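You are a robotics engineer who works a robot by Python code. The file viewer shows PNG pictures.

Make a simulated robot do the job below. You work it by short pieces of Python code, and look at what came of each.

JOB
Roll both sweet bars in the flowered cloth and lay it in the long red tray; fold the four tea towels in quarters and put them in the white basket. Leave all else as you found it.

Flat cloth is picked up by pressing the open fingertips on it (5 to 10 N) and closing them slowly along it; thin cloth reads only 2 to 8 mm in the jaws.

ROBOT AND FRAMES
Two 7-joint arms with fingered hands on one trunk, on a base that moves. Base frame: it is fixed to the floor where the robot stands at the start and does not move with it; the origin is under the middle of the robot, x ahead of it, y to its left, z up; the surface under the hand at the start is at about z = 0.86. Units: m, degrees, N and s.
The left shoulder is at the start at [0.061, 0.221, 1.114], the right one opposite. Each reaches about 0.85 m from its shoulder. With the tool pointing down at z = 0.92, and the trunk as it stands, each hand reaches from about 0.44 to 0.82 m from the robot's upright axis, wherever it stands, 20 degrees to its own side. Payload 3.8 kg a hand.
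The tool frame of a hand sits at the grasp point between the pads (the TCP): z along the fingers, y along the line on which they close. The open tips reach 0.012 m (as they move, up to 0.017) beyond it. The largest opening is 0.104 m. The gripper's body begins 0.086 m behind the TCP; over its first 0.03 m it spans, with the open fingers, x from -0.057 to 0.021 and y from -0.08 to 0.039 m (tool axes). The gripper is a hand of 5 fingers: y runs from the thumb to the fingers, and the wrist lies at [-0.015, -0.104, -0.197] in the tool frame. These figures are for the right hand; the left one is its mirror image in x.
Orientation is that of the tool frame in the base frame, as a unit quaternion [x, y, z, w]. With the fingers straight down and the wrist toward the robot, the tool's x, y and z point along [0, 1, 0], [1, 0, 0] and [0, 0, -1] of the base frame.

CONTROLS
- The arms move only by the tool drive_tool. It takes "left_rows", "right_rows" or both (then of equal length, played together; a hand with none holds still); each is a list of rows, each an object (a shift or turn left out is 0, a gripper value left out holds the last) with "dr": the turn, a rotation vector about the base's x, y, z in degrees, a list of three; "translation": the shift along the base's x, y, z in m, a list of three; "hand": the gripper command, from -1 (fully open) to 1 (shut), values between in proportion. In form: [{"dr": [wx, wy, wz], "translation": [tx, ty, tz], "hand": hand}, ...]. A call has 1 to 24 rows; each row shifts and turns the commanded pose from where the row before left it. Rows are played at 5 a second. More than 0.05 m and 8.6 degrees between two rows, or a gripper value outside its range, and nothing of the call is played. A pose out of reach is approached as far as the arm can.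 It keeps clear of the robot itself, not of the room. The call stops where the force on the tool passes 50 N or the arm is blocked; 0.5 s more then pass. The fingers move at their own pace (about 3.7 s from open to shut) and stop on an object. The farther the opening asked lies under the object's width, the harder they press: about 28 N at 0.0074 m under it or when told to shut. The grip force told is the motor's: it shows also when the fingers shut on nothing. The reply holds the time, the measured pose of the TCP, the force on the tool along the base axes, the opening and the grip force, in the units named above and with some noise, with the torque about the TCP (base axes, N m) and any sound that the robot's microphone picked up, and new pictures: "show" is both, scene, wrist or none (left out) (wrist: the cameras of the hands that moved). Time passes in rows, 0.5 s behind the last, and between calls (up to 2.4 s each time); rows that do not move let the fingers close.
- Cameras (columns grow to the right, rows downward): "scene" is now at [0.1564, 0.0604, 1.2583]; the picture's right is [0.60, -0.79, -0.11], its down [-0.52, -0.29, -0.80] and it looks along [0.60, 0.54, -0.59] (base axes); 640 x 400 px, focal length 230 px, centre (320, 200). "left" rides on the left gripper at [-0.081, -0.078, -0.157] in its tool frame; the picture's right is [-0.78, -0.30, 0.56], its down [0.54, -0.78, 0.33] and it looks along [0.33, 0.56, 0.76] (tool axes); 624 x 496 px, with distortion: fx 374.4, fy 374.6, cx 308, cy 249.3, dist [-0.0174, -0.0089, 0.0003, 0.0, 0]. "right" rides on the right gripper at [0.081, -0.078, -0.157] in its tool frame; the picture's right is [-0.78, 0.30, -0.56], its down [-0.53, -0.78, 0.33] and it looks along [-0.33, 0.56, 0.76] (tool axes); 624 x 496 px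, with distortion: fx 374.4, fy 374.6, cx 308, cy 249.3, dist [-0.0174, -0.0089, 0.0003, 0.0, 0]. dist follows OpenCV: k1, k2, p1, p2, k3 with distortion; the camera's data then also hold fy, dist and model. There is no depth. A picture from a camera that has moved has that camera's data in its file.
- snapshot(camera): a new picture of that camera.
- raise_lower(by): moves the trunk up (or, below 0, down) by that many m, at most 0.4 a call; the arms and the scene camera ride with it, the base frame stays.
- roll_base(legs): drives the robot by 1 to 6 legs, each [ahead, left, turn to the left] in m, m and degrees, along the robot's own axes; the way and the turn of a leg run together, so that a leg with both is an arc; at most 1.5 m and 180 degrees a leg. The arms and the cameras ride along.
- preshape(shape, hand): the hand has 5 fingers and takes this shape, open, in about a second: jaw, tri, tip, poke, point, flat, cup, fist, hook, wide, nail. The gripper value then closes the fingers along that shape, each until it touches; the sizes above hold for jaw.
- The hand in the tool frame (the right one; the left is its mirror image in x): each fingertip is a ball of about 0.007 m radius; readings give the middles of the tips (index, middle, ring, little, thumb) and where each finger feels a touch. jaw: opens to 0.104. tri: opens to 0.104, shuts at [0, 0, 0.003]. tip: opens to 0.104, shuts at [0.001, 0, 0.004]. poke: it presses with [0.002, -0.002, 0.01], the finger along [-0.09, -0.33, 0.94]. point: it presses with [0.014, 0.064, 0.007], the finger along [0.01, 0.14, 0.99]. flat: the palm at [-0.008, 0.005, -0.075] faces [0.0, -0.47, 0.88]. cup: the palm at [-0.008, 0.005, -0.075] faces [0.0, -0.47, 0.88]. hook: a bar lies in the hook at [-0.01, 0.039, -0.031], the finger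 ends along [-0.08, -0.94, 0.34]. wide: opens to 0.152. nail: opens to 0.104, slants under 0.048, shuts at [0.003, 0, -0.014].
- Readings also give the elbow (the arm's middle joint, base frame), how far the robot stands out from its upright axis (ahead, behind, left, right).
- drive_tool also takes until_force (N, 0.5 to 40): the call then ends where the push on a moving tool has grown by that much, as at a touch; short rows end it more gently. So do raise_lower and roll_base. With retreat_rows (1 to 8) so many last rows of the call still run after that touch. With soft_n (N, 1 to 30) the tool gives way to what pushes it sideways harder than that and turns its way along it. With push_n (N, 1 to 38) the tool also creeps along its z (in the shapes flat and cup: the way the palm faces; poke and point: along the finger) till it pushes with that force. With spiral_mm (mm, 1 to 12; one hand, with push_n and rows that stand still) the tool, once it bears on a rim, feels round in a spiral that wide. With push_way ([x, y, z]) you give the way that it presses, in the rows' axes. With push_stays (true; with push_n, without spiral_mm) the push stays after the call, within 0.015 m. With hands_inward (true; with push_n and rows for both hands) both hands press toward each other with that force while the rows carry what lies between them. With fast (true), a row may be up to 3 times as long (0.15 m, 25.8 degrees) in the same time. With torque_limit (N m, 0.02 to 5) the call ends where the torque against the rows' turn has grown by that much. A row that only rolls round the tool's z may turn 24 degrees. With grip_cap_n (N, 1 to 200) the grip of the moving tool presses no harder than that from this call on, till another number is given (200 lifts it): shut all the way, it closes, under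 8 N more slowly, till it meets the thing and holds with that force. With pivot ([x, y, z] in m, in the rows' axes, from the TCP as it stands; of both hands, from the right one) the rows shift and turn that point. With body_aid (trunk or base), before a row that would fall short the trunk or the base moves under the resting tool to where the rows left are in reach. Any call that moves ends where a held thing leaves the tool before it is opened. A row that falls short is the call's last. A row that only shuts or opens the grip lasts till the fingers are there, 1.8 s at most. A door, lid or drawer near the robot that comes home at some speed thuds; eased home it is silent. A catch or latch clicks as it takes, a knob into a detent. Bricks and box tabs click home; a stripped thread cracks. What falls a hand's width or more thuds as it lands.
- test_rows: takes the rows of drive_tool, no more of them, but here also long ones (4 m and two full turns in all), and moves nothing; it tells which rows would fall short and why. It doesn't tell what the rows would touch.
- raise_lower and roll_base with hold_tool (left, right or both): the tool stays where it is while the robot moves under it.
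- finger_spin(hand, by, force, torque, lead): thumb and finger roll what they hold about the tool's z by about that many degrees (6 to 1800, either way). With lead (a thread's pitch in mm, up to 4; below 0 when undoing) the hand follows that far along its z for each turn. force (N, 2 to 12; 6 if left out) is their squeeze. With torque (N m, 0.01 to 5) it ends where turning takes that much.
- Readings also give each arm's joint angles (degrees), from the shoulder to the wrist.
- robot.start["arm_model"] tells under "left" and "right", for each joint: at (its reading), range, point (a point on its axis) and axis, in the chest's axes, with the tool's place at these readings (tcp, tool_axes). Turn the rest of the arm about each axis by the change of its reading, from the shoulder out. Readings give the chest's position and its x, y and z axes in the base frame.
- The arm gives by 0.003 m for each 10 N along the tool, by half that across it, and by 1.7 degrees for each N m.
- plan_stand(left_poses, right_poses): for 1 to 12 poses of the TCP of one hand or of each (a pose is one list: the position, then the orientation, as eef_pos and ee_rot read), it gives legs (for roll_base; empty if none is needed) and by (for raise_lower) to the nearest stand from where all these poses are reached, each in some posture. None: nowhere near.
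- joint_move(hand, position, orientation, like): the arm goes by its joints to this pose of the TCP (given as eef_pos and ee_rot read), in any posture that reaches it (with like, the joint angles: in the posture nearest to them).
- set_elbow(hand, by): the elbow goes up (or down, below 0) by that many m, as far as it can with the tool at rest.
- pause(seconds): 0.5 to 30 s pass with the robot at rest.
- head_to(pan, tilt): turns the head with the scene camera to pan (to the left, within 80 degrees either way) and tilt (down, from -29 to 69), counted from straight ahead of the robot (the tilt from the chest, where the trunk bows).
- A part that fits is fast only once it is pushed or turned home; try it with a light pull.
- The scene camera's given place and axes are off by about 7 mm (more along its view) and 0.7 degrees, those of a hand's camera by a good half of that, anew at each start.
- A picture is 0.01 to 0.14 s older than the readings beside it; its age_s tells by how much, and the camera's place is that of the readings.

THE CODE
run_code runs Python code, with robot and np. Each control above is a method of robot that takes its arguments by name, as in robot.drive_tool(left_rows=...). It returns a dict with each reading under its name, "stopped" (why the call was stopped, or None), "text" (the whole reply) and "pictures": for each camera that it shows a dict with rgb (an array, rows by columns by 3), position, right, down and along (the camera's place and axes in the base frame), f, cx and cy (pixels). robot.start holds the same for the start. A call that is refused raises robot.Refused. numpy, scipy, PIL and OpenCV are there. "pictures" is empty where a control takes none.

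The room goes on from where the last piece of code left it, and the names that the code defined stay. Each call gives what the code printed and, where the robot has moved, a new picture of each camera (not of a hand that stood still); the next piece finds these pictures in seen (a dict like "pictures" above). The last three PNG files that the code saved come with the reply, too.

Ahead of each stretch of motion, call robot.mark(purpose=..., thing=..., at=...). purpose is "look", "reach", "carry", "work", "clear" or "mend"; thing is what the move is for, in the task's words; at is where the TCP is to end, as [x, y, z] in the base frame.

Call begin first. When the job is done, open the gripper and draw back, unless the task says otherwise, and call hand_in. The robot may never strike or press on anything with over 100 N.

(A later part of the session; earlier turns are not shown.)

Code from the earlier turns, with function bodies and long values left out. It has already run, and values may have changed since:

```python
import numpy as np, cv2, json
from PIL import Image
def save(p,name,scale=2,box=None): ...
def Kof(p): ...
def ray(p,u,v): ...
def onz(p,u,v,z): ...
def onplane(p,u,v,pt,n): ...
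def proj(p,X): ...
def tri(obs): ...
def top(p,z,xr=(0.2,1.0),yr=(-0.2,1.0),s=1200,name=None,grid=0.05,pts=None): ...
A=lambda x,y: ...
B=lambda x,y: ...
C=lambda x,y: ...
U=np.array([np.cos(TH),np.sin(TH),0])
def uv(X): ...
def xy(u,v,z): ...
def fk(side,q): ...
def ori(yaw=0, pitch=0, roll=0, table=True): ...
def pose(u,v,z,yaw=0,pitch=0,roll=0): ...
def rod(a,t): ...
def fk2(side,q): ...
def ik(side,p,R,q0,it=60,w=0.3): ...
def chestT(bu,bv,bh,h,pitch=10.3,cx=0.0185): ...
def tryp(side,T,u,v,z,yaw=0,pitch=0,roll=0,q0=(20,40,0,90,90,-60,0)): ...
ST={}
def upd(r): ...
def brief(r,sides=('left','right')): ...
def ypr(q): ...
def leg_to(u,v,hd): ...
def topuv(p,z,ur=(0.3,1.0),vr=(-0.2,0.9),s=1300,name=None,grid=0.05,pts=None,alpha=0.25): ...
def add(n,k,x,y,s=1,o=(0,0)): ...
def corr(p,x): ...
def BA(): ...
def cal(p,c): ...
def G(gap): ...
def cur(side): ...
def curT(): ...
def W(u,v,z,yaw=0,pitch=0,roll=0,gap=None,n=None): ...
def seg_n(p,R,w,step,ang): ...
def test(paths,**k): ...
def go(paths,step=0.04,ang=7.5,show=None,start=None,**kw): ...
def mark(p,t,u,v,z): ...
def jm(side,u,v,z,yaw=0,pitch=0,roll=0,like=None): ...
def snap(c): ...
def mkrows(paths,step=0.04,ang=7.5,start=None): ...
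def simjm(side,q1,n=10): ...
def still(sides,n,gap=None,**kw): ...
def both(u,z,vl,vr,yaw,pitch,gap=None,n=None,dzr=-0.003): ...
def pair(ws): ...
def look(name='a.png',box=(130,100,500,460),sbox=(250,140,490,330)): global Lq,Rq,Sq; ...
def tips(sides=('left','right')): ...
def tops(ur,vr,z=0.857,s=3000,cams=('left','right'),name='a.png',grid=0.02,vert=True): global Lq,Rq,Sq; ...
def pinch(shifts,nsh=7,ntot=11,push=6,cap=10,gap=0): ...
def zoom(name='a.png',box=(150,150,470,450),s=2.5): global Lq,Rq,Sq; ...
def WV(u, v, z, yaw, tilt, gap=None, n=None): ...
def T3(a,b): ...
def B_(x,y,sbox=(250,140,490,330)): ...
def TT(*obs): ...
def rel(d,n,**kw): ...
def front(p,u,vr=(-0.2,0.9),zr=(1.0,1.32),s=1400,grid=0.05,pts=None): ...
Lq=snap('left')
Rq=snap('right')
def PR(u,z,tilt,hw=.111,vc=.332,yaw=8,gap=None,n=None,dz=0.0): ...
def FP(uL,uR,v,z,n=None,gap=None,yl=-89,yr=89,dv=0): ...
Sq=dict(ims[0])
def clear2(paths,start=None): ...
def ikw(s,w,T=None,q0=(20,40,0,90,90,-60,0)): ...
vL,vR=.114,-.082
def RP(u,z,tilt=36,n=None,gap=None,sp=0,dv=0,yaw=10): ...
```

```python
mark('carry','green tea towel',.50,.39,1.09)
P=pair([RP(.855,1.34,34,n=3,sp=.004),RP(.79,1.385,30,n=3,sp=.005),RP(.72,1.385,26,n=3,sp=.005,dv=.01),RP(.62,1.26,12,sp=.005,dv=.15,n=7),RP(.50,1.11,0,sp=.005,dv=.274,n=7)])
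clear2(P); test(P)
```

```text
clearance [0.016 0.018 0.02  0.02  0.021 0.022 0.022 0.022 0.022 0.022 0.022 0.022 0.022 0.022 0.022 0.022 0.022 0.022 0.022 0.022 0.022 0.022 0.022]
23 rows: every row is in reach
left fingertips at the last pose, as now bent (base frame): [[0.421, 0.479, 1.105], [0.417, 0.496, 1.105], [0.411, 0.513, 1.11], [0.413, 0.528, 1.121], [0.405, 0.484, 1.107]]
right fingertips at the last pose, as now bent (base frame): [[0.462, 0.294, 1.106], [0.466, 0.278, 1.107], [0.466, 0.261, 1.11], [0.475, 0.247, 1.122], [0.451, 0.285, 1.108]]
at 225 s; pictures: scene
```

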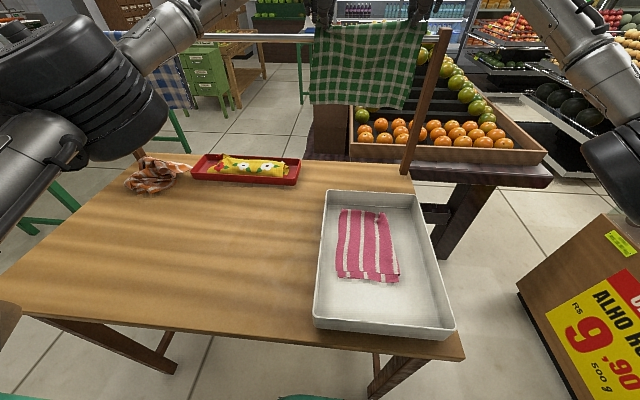

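```python
r=go(P)
look(sbox=(100,100,380,330))
```

```text
t=230.4 stopped=None base=[0.097 0.057 0.1  ] chest=[0.086 0.055 1.224]
 l uvz=[0.4991 0.3927 1.1086] ypr=[-10.   -0.2  -0.2] F=[0.1 0.3 0. ] gap=0.0002 g=9.4 q=[ 96  98 -76 129  86 -68  23]
 r uvz=[0.4993 0.1873 1.1098] ypr=[10.  -0.3 -0.1] F=[-0.3  0.3 -0.2] gap=0.0018 g=10.4 q=[ 98   6 -79 104  60 -97  83]
  # left joints allow a turn about the tool's z of: [190.0, -70.0]
  # right joints allow a turn about the tool's z of: [90.0, -170.0]
at 231 s; pictures: scene, right, left, a.png, b.png
```

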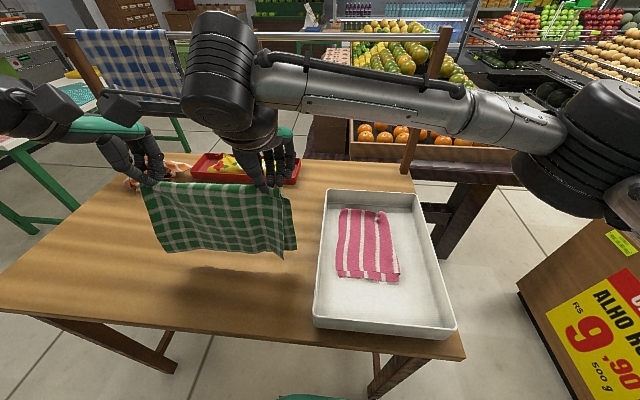

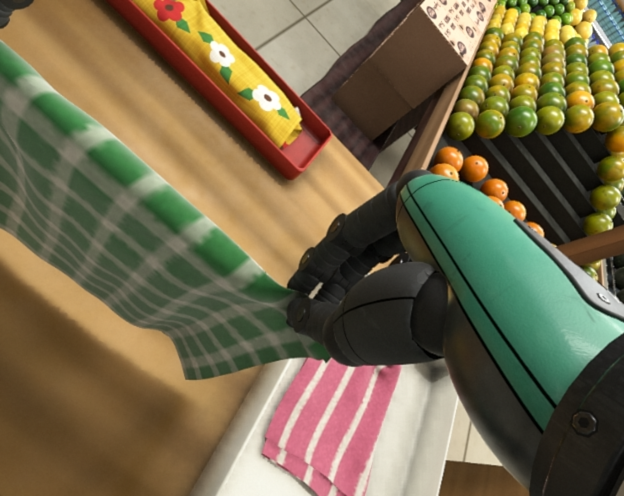

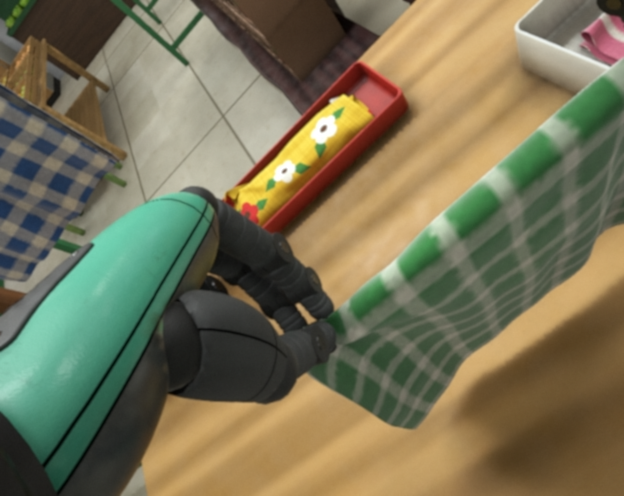

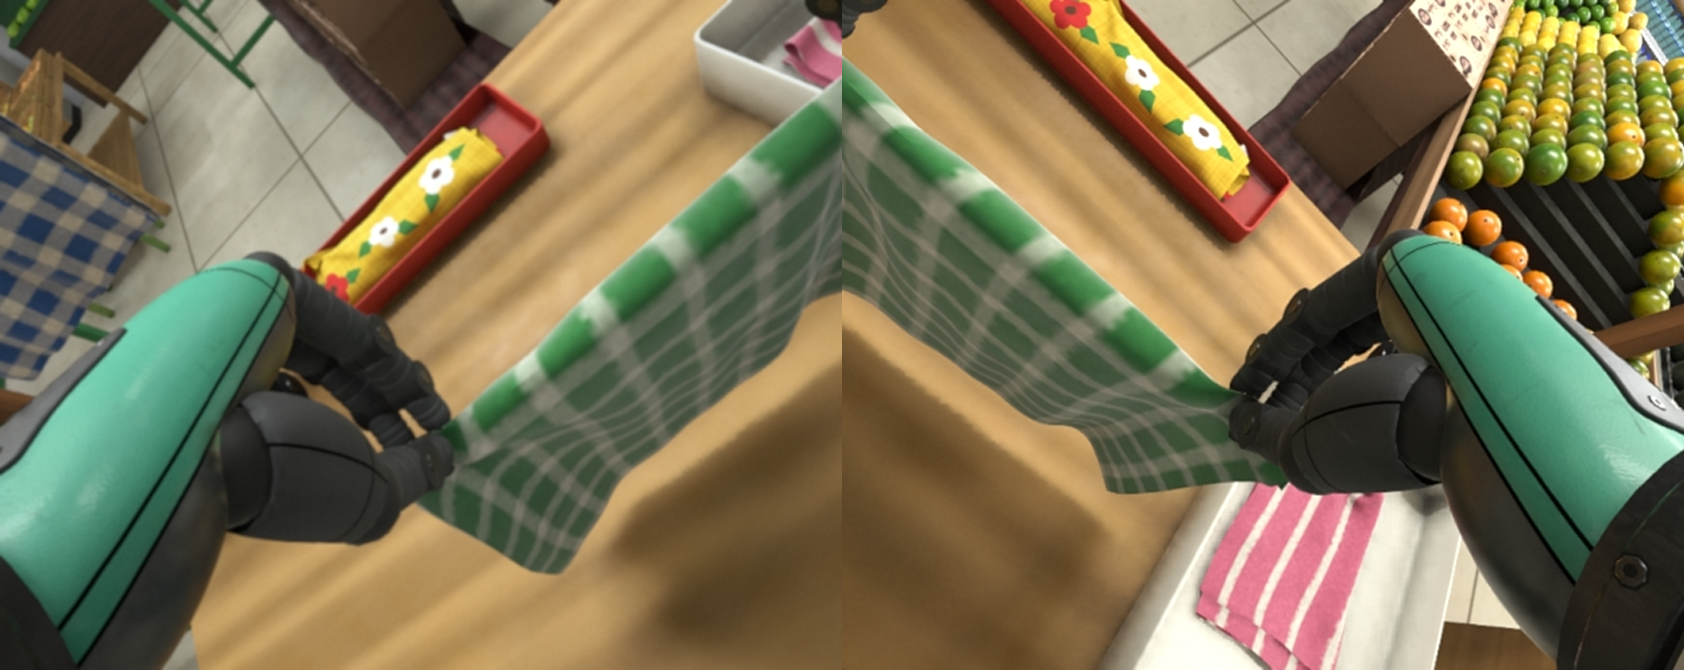

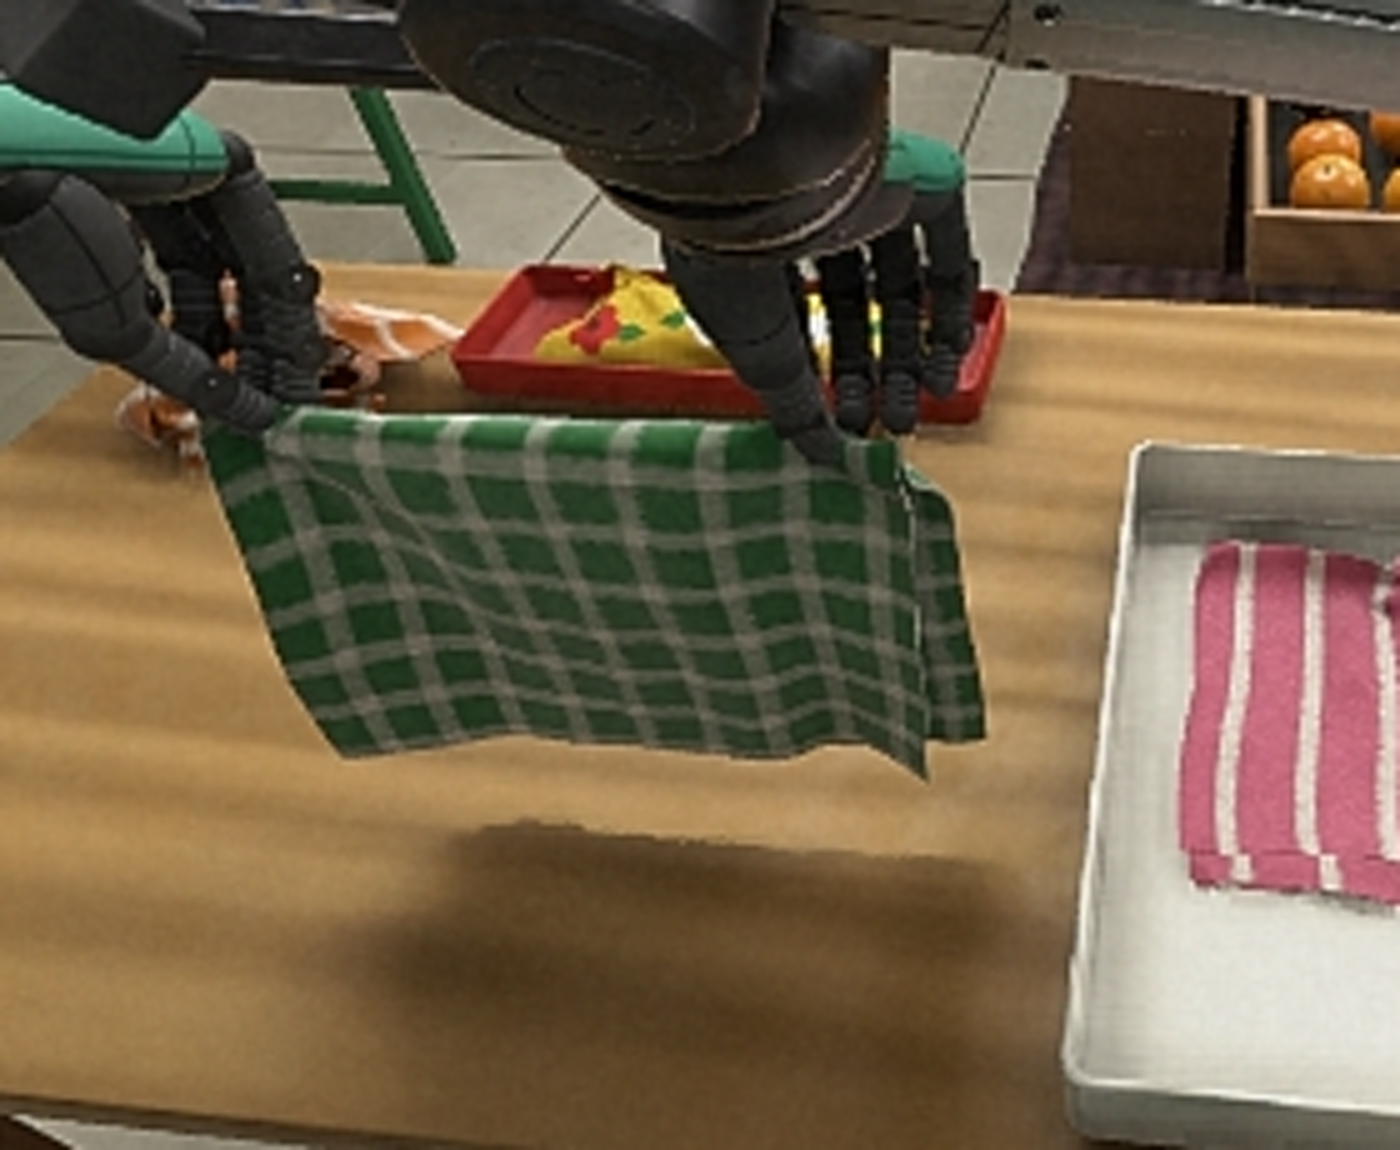

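```python
sb=(100,100,380,330)
print(TT((Sq,*B_(925,778,sb)),(Rq,187,379)),TT((Sq,*B_(345,757,sb)),(Lq,415,428)))
for u in (.50,.52,.54): print(uv(onplane(Sq,*B_(985,738,sb),xy(u,0,0),U)))
def LP(u,z,n=None,gap=None,yaw=10): return RP(u,z,0,n=n,gap=gap,sp=.005,dv=.274,yaw=yaw)
P=pair([LP(.475,1.085,2),LP(.485,1.058,2),LP(.52,1.03,3),LP(.615,.95,6),LP(.672,.902,4),LP(.69,.882,3)])
test(P)
```

```text
(array([0.4827, 0.1745, 0.9206]), [0.0037, 0.0037]) (array([0.4638, 0.4282, 0.9309]), [0.0023, 0.0023])
[0.5    0.1469 0.9347]
[0.52   0.1529 0.905 ]
[0.54   0.1588 0.8752]
20 rows: every row is in reach
left fingertips at the last pose, as now bent (base frame): [[0.608, 0.518, 0.879], [0.604, 0.535, 0.879], [0.598, 0.552, 0.884], [0.6, 0.567, 0.895], [0.593, 0.523, 0.881]]
right fingertips at the last pose, as now bent (base frame): [[0.649, 0.332, 0.878], [0.653, 0.316, 0.879], [0.653, 0.299, 0.882], [0.662, 0.285, 0.894], [0.637, 0.323, 0.88]]
at 232 s; pictures: scene
```

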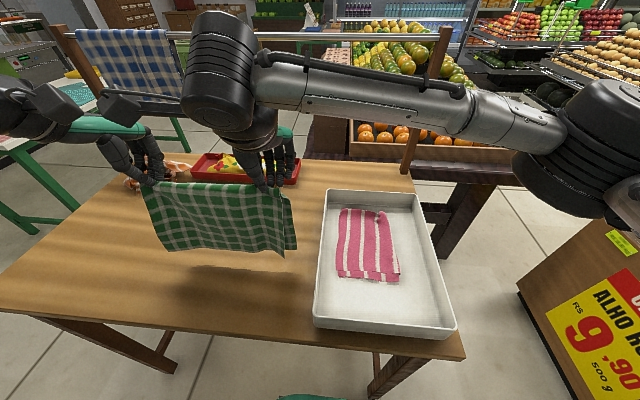

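```python
mark('carry','green tea towel',.69,.393,.882)
P=pair([LP(.477,1.075,2),LP(.487,1.05,2),LP(.522,1.022,3),LP(.615,.943,6),LP(.672,.899,4),LP(.69,.882,3)])
r=go(P)
look(sbox=(130,130,370,320))
tops((0.44,0.76),(0.10,0.48),s=1400,cams=('left','right','scene'),name='c.png',vert=False)
```

```text
t=236.5 stopped=None base=[0.097 0.057 0.1  ] chest=[0.086 0.055 1.224]
 l uvz=[0.6914 0.3925 0.8818] ypr=[-10.    0.3  -0.3] F=[-0.1  0.  -0.1] gap=0.0002 g=9.9 q=[ 78  60 -91  81  73 -38  19]
 r uvz=[0.6906 0.1864 0.8823] ypr=[10.2  0.2 -0. ] F=[-0.3 -0.4  0.2] gap=0.0018 g=10.0 q=[ 78  -5 -91  54  44 -59  62]
  # left joints allow a turn about the tool's z of: [70.0, -130.0]
  # right joints allow a turn about the tool's z of: [30.0, -60.0]
at 237 s; pictures: scene, right, left, a.png, b.png, c.png
```

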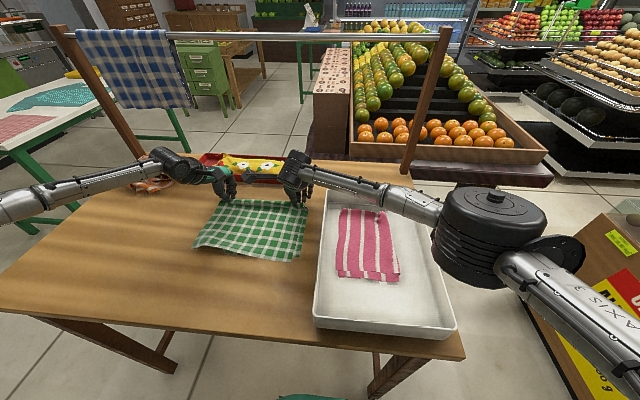

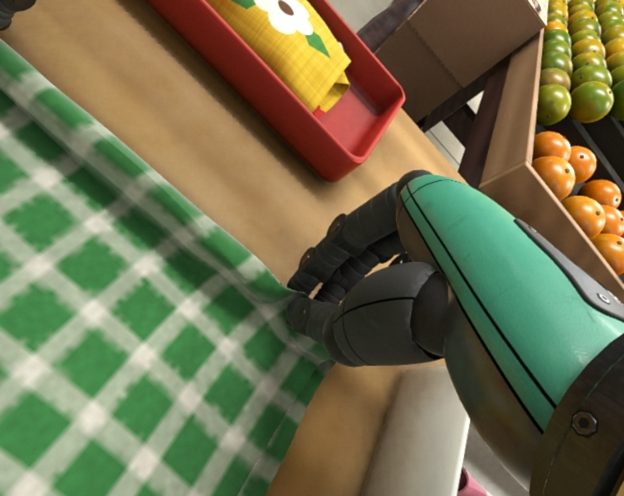

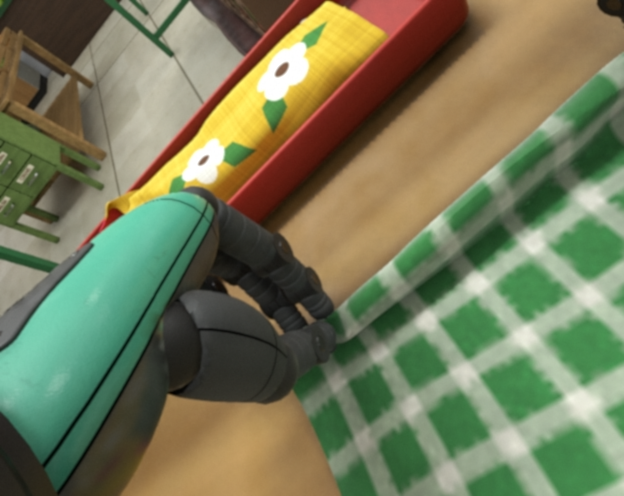

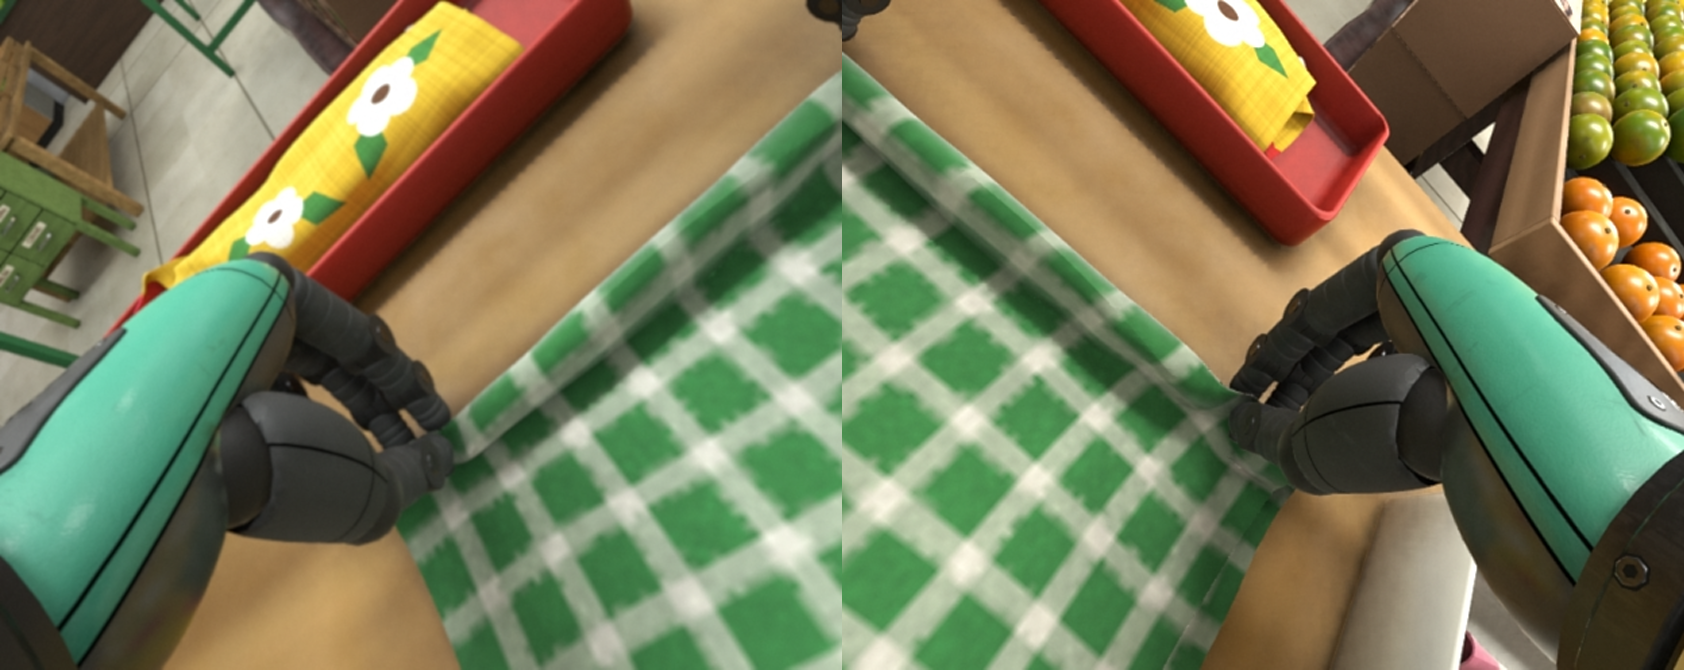

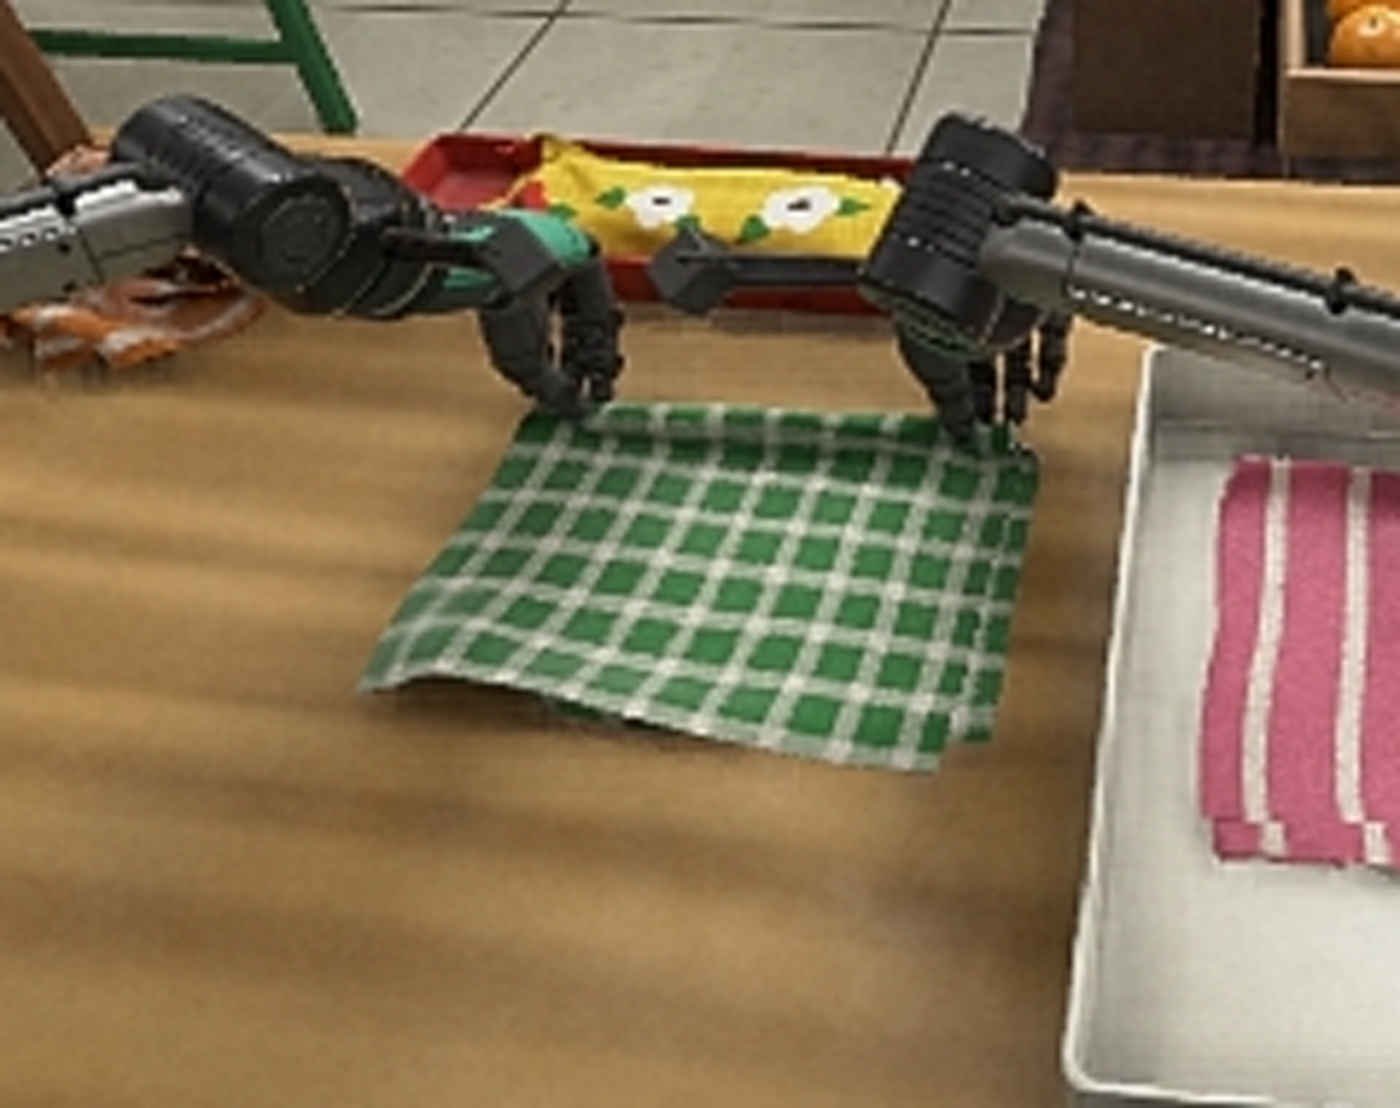

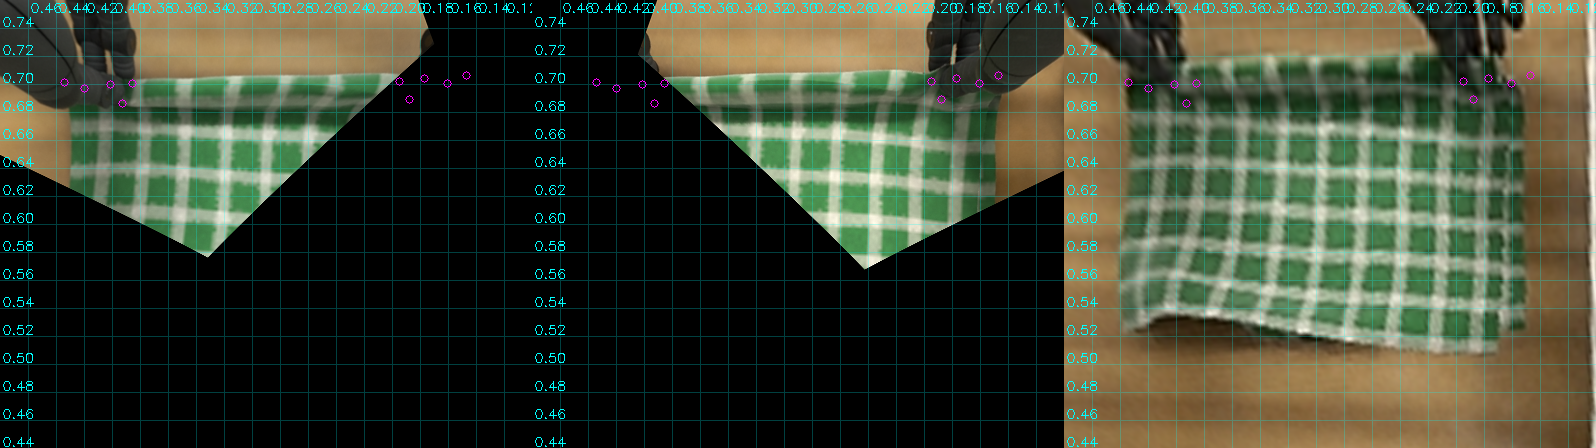

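```python
def avg(c,n=8):
    ims=[snap(c) for i in range(n)]
    q=dict(ims[0]); q['rgb']=np.mean([i['rgb'].astype(float) for i in ims],0); return q
def gam(q,g=0.6):
    p=dict(q); p['rgb']=(255*(np.asarray(q['rgb'],float)/255)**g).astype(np.uint8); return p
Sa=avg('scene',12)
save(gam(Sa,0.55),'a.png',12,(185,215,305,275))
```

```text
at 237 s; pictures: a.png
```

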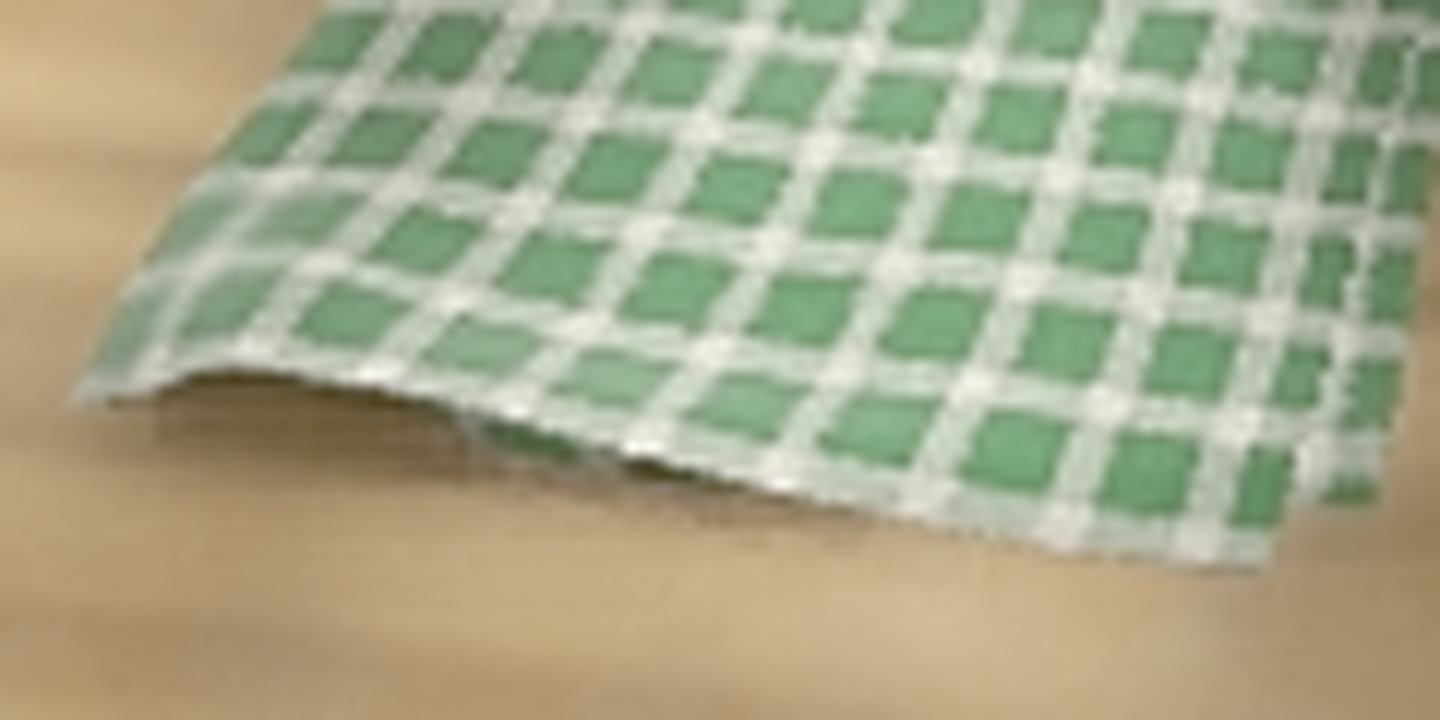

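```python
P={'left':[W(.698,.3925,.880,-10,gap=.024,n=4),W(.708,.3925,.915,-12,n=3),W(.676,.285,.912,-88,gap=.056)],
   'right':[W(.698,.1864,.880,10,gap=.024,n=4),W(.706,.1864,.918,12,n=3),W(.535,.285,.912,88,gap=.056)]}
clear2(P)
r=test({s:P[s]+[W(.678 if s=='left' else .535,.285,.868,-89 if s=='left' else 89)] for s in P})
```

```text
clearance [0.023 0.022 0.022 0.022 0.024 0.026 0.028 0.034 0.043 0.054 0.066 0.049 0.037 0.031 0.032 0.04  0.047 0.045]
20 rows: every row is in reach
left fingertips at the last pose, as now bent (base frame): [[0.603, 0.404, 0.864], [0.618, 0.411, 0.864], [0.634, 0.42, 0.869], [0.649, 0.421, 0.88], [0.604, 0.42, 0.866]]
right fingertips at the last pose, as now bent (base frame): [[0.459, 0.399, 0.864], [0.476, 0.4, 0.865], [0.493, 0.397, 0.868], [0.508, 0.403, 0.88], [0.466, 0.387, 0.866]]
at 237 s; pictures: scene
```

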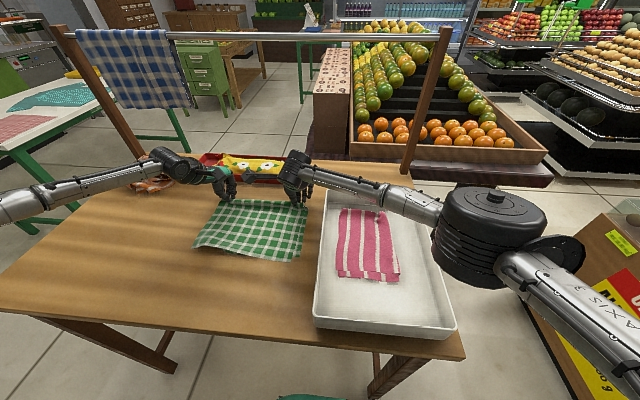

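```python
mark('reach','green tea towel',.676,.285,.912)
r=go(P)
look(sbox=(130,130,370,320))
tops((0.44,0.76),(0.10,0.48),s=1400,cams=('left','right','scene'),name='c.png',vert=False)
```

```text
t=240.7 stopped=None base=[0.097 0.057 0.1  ] chest=[0.086 0.055 1.224]
 l uvz=[0.6753 0.285  0.912 ] ypr=[-88.2   0.    0.3] F=[0.2 0.5 0. ] gap=0.0554 g=0.1 q=[ 78  39 -80  53 117 -74 -82]
 r uvz=[0.5357 0.2861 0.9121] ypr=[87.8  0.   0.1] F=[0.  0.  0.1] gap=0.0545 g=0.2 q=[ 75  -4 -85  65  85 -54 -24]
  # left joints allow a turn about the tool's z of: [20.0, -100.0]
  # right joints allow a turn about the tool's z of: [100.0, -30.0]
at 241 s; pictures: scene, right, left, a.png, b.png, c.png
```

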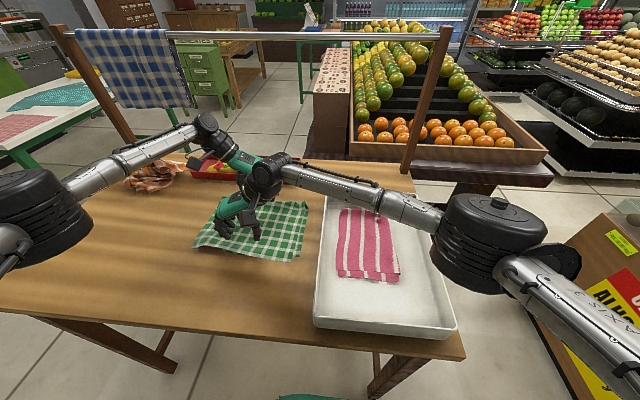

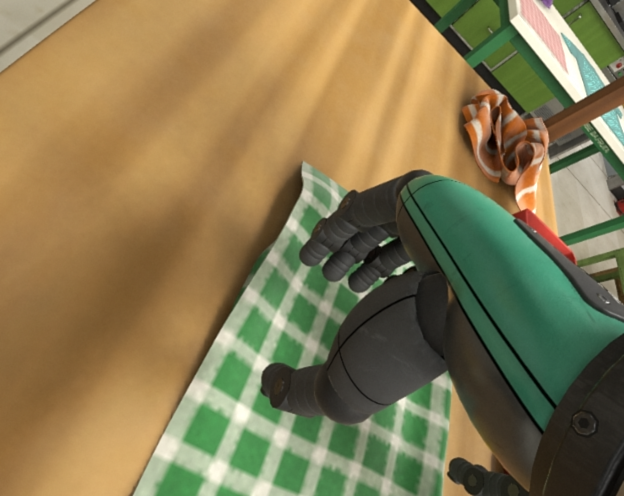

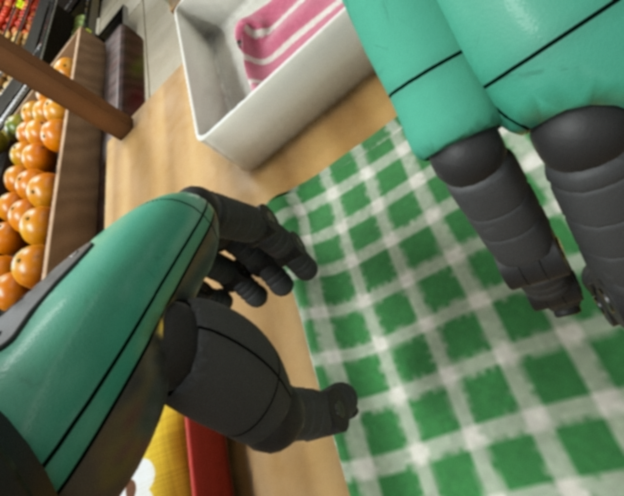

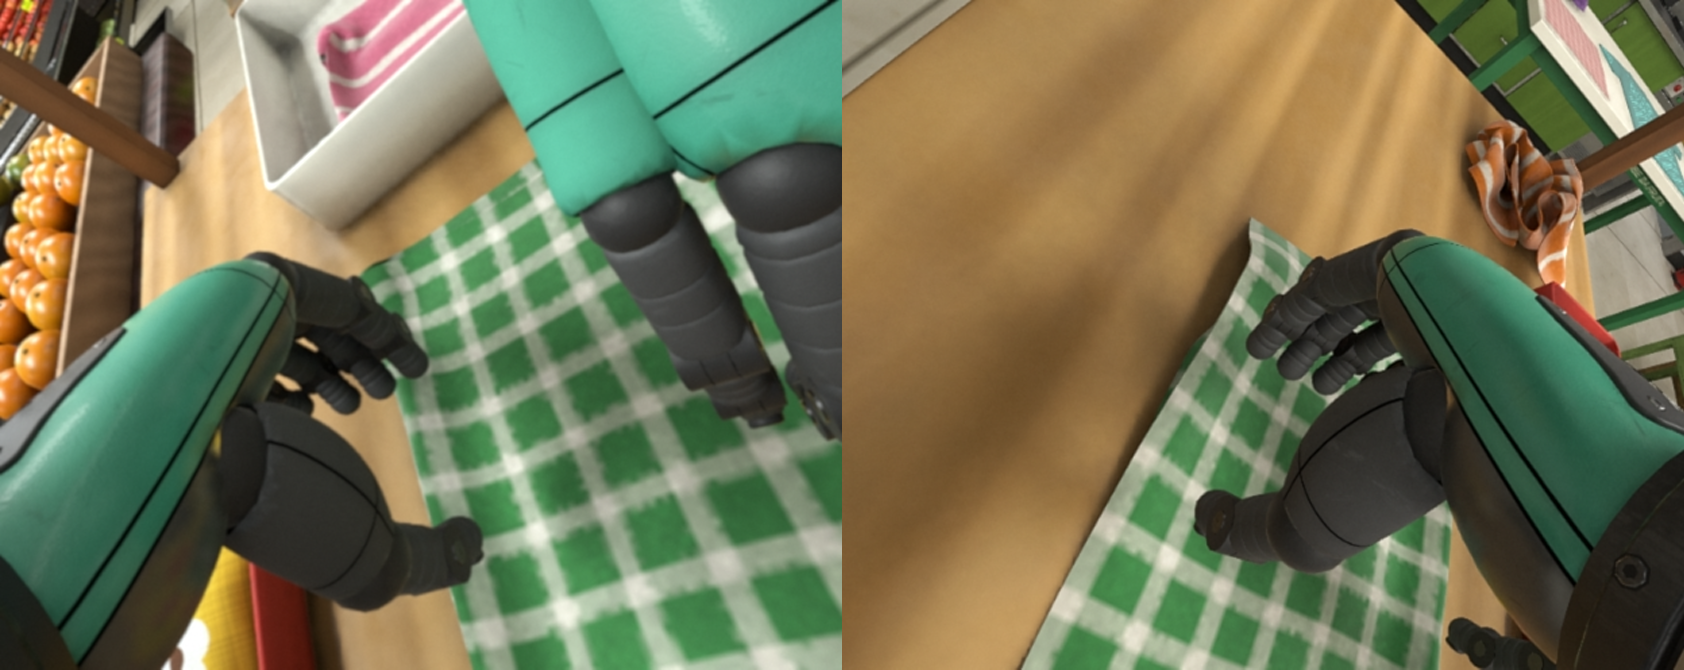

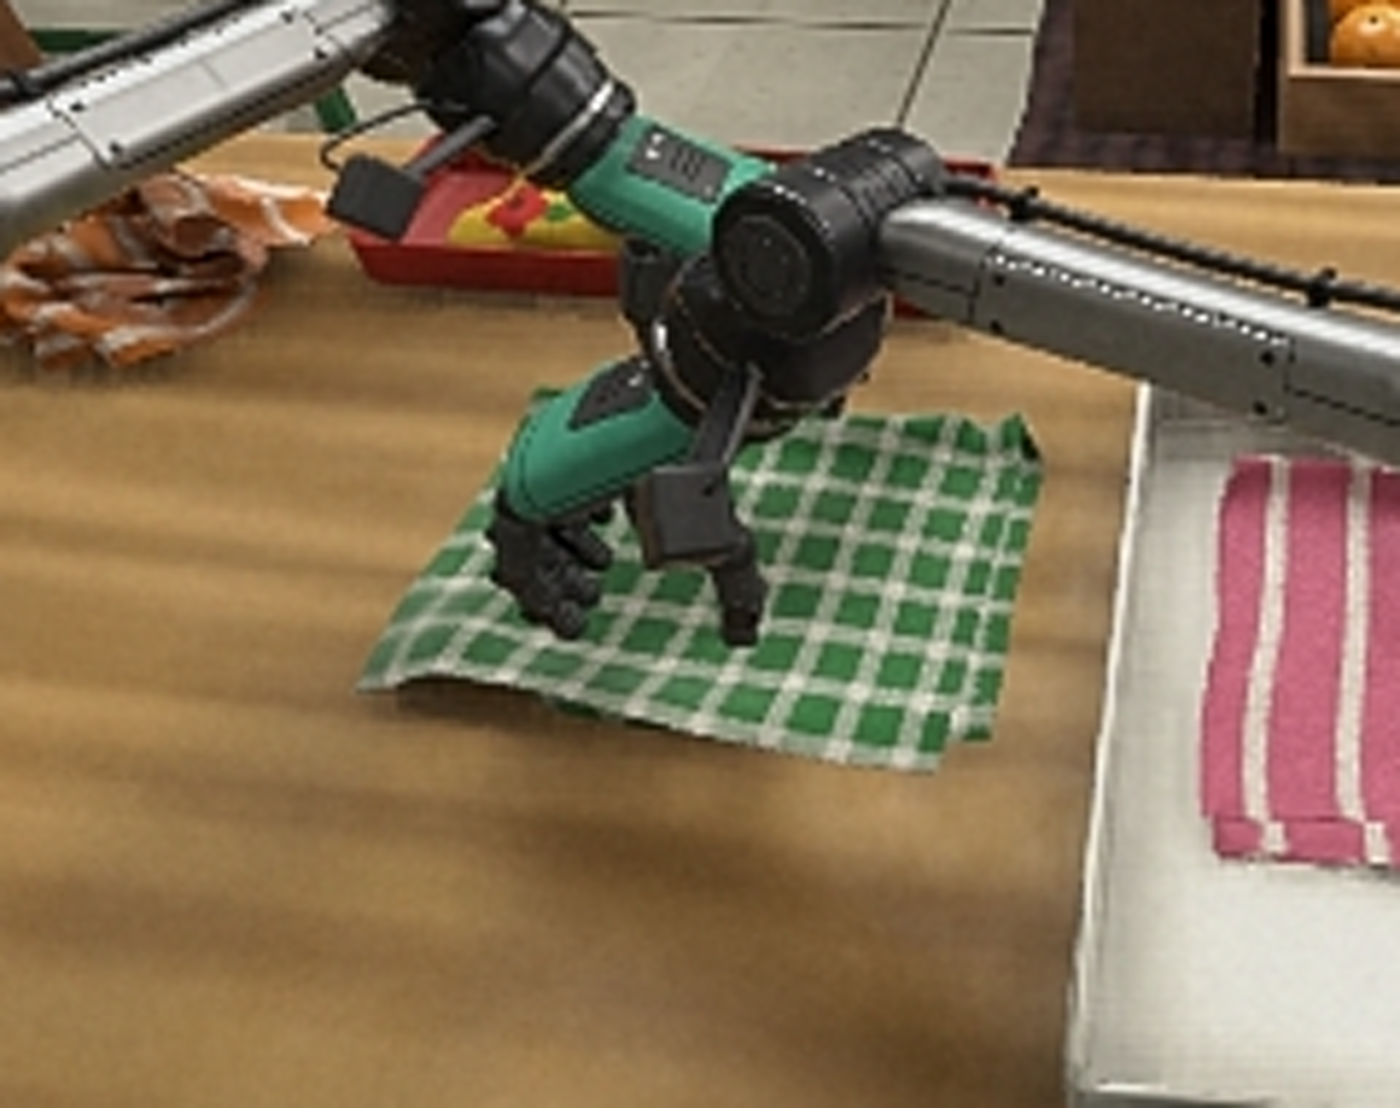

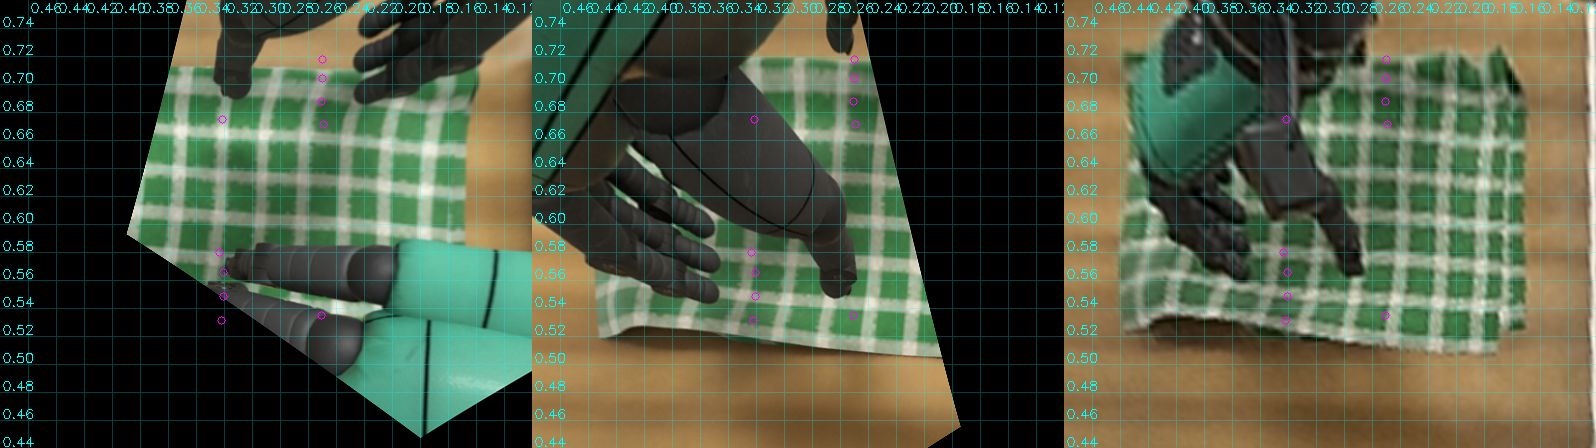

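```python
mark('reach','green tea towel',.677,.287,.871)
r=go({'left':[W(.677,.287,.873,-89,n=4)],'right':[W(.536,.287,.871,89,n=4)]})
r=still(('left','right'),3,push_n=6)
mark('work','green tea towel',.677,.287,1.0)
r=pinch({'left':(0,0),'right':(0,0)},nsh=7,ntot=12)
look(sbox=(130,130,370,320))
```

```text
t=242.0 stopped=None base=[0.097 0.057 0.1  ] chest=[0.086 0.055 1.224]
 l uvz=[0.6776 0.2866 0.8726] ypr=[-89.1  -0.3  -0.2] F=[0.2 0.4 0. ] gap=0.0554 g=0.0 q=[ 75  34 -79  44 116 -75 -88]
 r uvz=[0.5354 0.2865 0.8704] ypr=[88.8  0.   0.3] F=[-0.3 -0.   0.4] gap=0.0545 g=0.0 q=[ 71  -6 -85  60  84 -51 -30]
  # left joints allow a turn about the tool's z of: [10.0, -100.0]
  # right joints allow a turn about the tool's z of: [100.0, -30.0]
t=243.2 stopped=None base=[0.097 0.057 0.1  ] chest=[0.085 0.055 1.224]
 l uvz=[0.677  0.2868 0.8697] ypr=[-88.7   0.1  -0. ] F=[0.  0.7 7. ] gap=0.0554 g=0.0 q=[ 74  34 -79  44 117 -74 -89]
 r uvz=[0.5349 0.2868 0.8693] ypr=[88.7  0.   0.2] F=[ 0.2 -0.4  6.1] gap=0.0568 g=0.1 q=[ 71  -6 -85  59  84 -51 -30]
  # left_mean force: [-0.08, 0.62, 3.53]
  # right_mean force: [0.28, -0.31, 3.59]
  # left joints allow a turn about the tool's z of: [10.0, -100.0]
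  # right joints allow a turn about the tool's z of: [100.0, -30.0]
t=248.2 stopped=None base=[0.097 0.057 0.1  ] chest=[0.085 0.055 1.224]
 l uvz=[0.677  0.2871 0.8707] ypr=[-88.9  -0.1  -0.1] F=[-0.7  1.8  5.6] gap=0.0000 g=10.0 q=[ 74  34 -78  44 116 -74 -88]
 r uvz=[0.5354 0.287  0.8702] ypr=[88.8  0.   0.1] F=[ 1.3 -0.5  6.1] gap=0.0000 g=10.2 q=[ 71  -6 -85  59  84 -51 -30]
  # left_mean force: [-0.66, 1.6, 6.04]
  # right_mean force: [1.37, -0.08, 5.8]
  # left joints allow a turn about the tool's z of: [10.0, -100.0]
  # right joints allow a turn about the tool's z of: [100.0, -30.0]
[[-0.0065, 0.0038, 0.0046], [0.0111, 0.0049, 0.0038], [0.0284, 0.0, 0.0012], [0.0431, 0.0015, -0.0118], [-0.0008, -0.0101, 0.0039]]
[[0.0062, 0.0047, 0.0042], [-0.0112, 0.0015, 0.0054], [-0.0281, 0.0001, 0.001], [-0.0429, 0.0023, -0.0122], [-0.0004, -0.0152, 0.0049]]
at 248 s; pictures: scene, right, left, a.png, b.png
```

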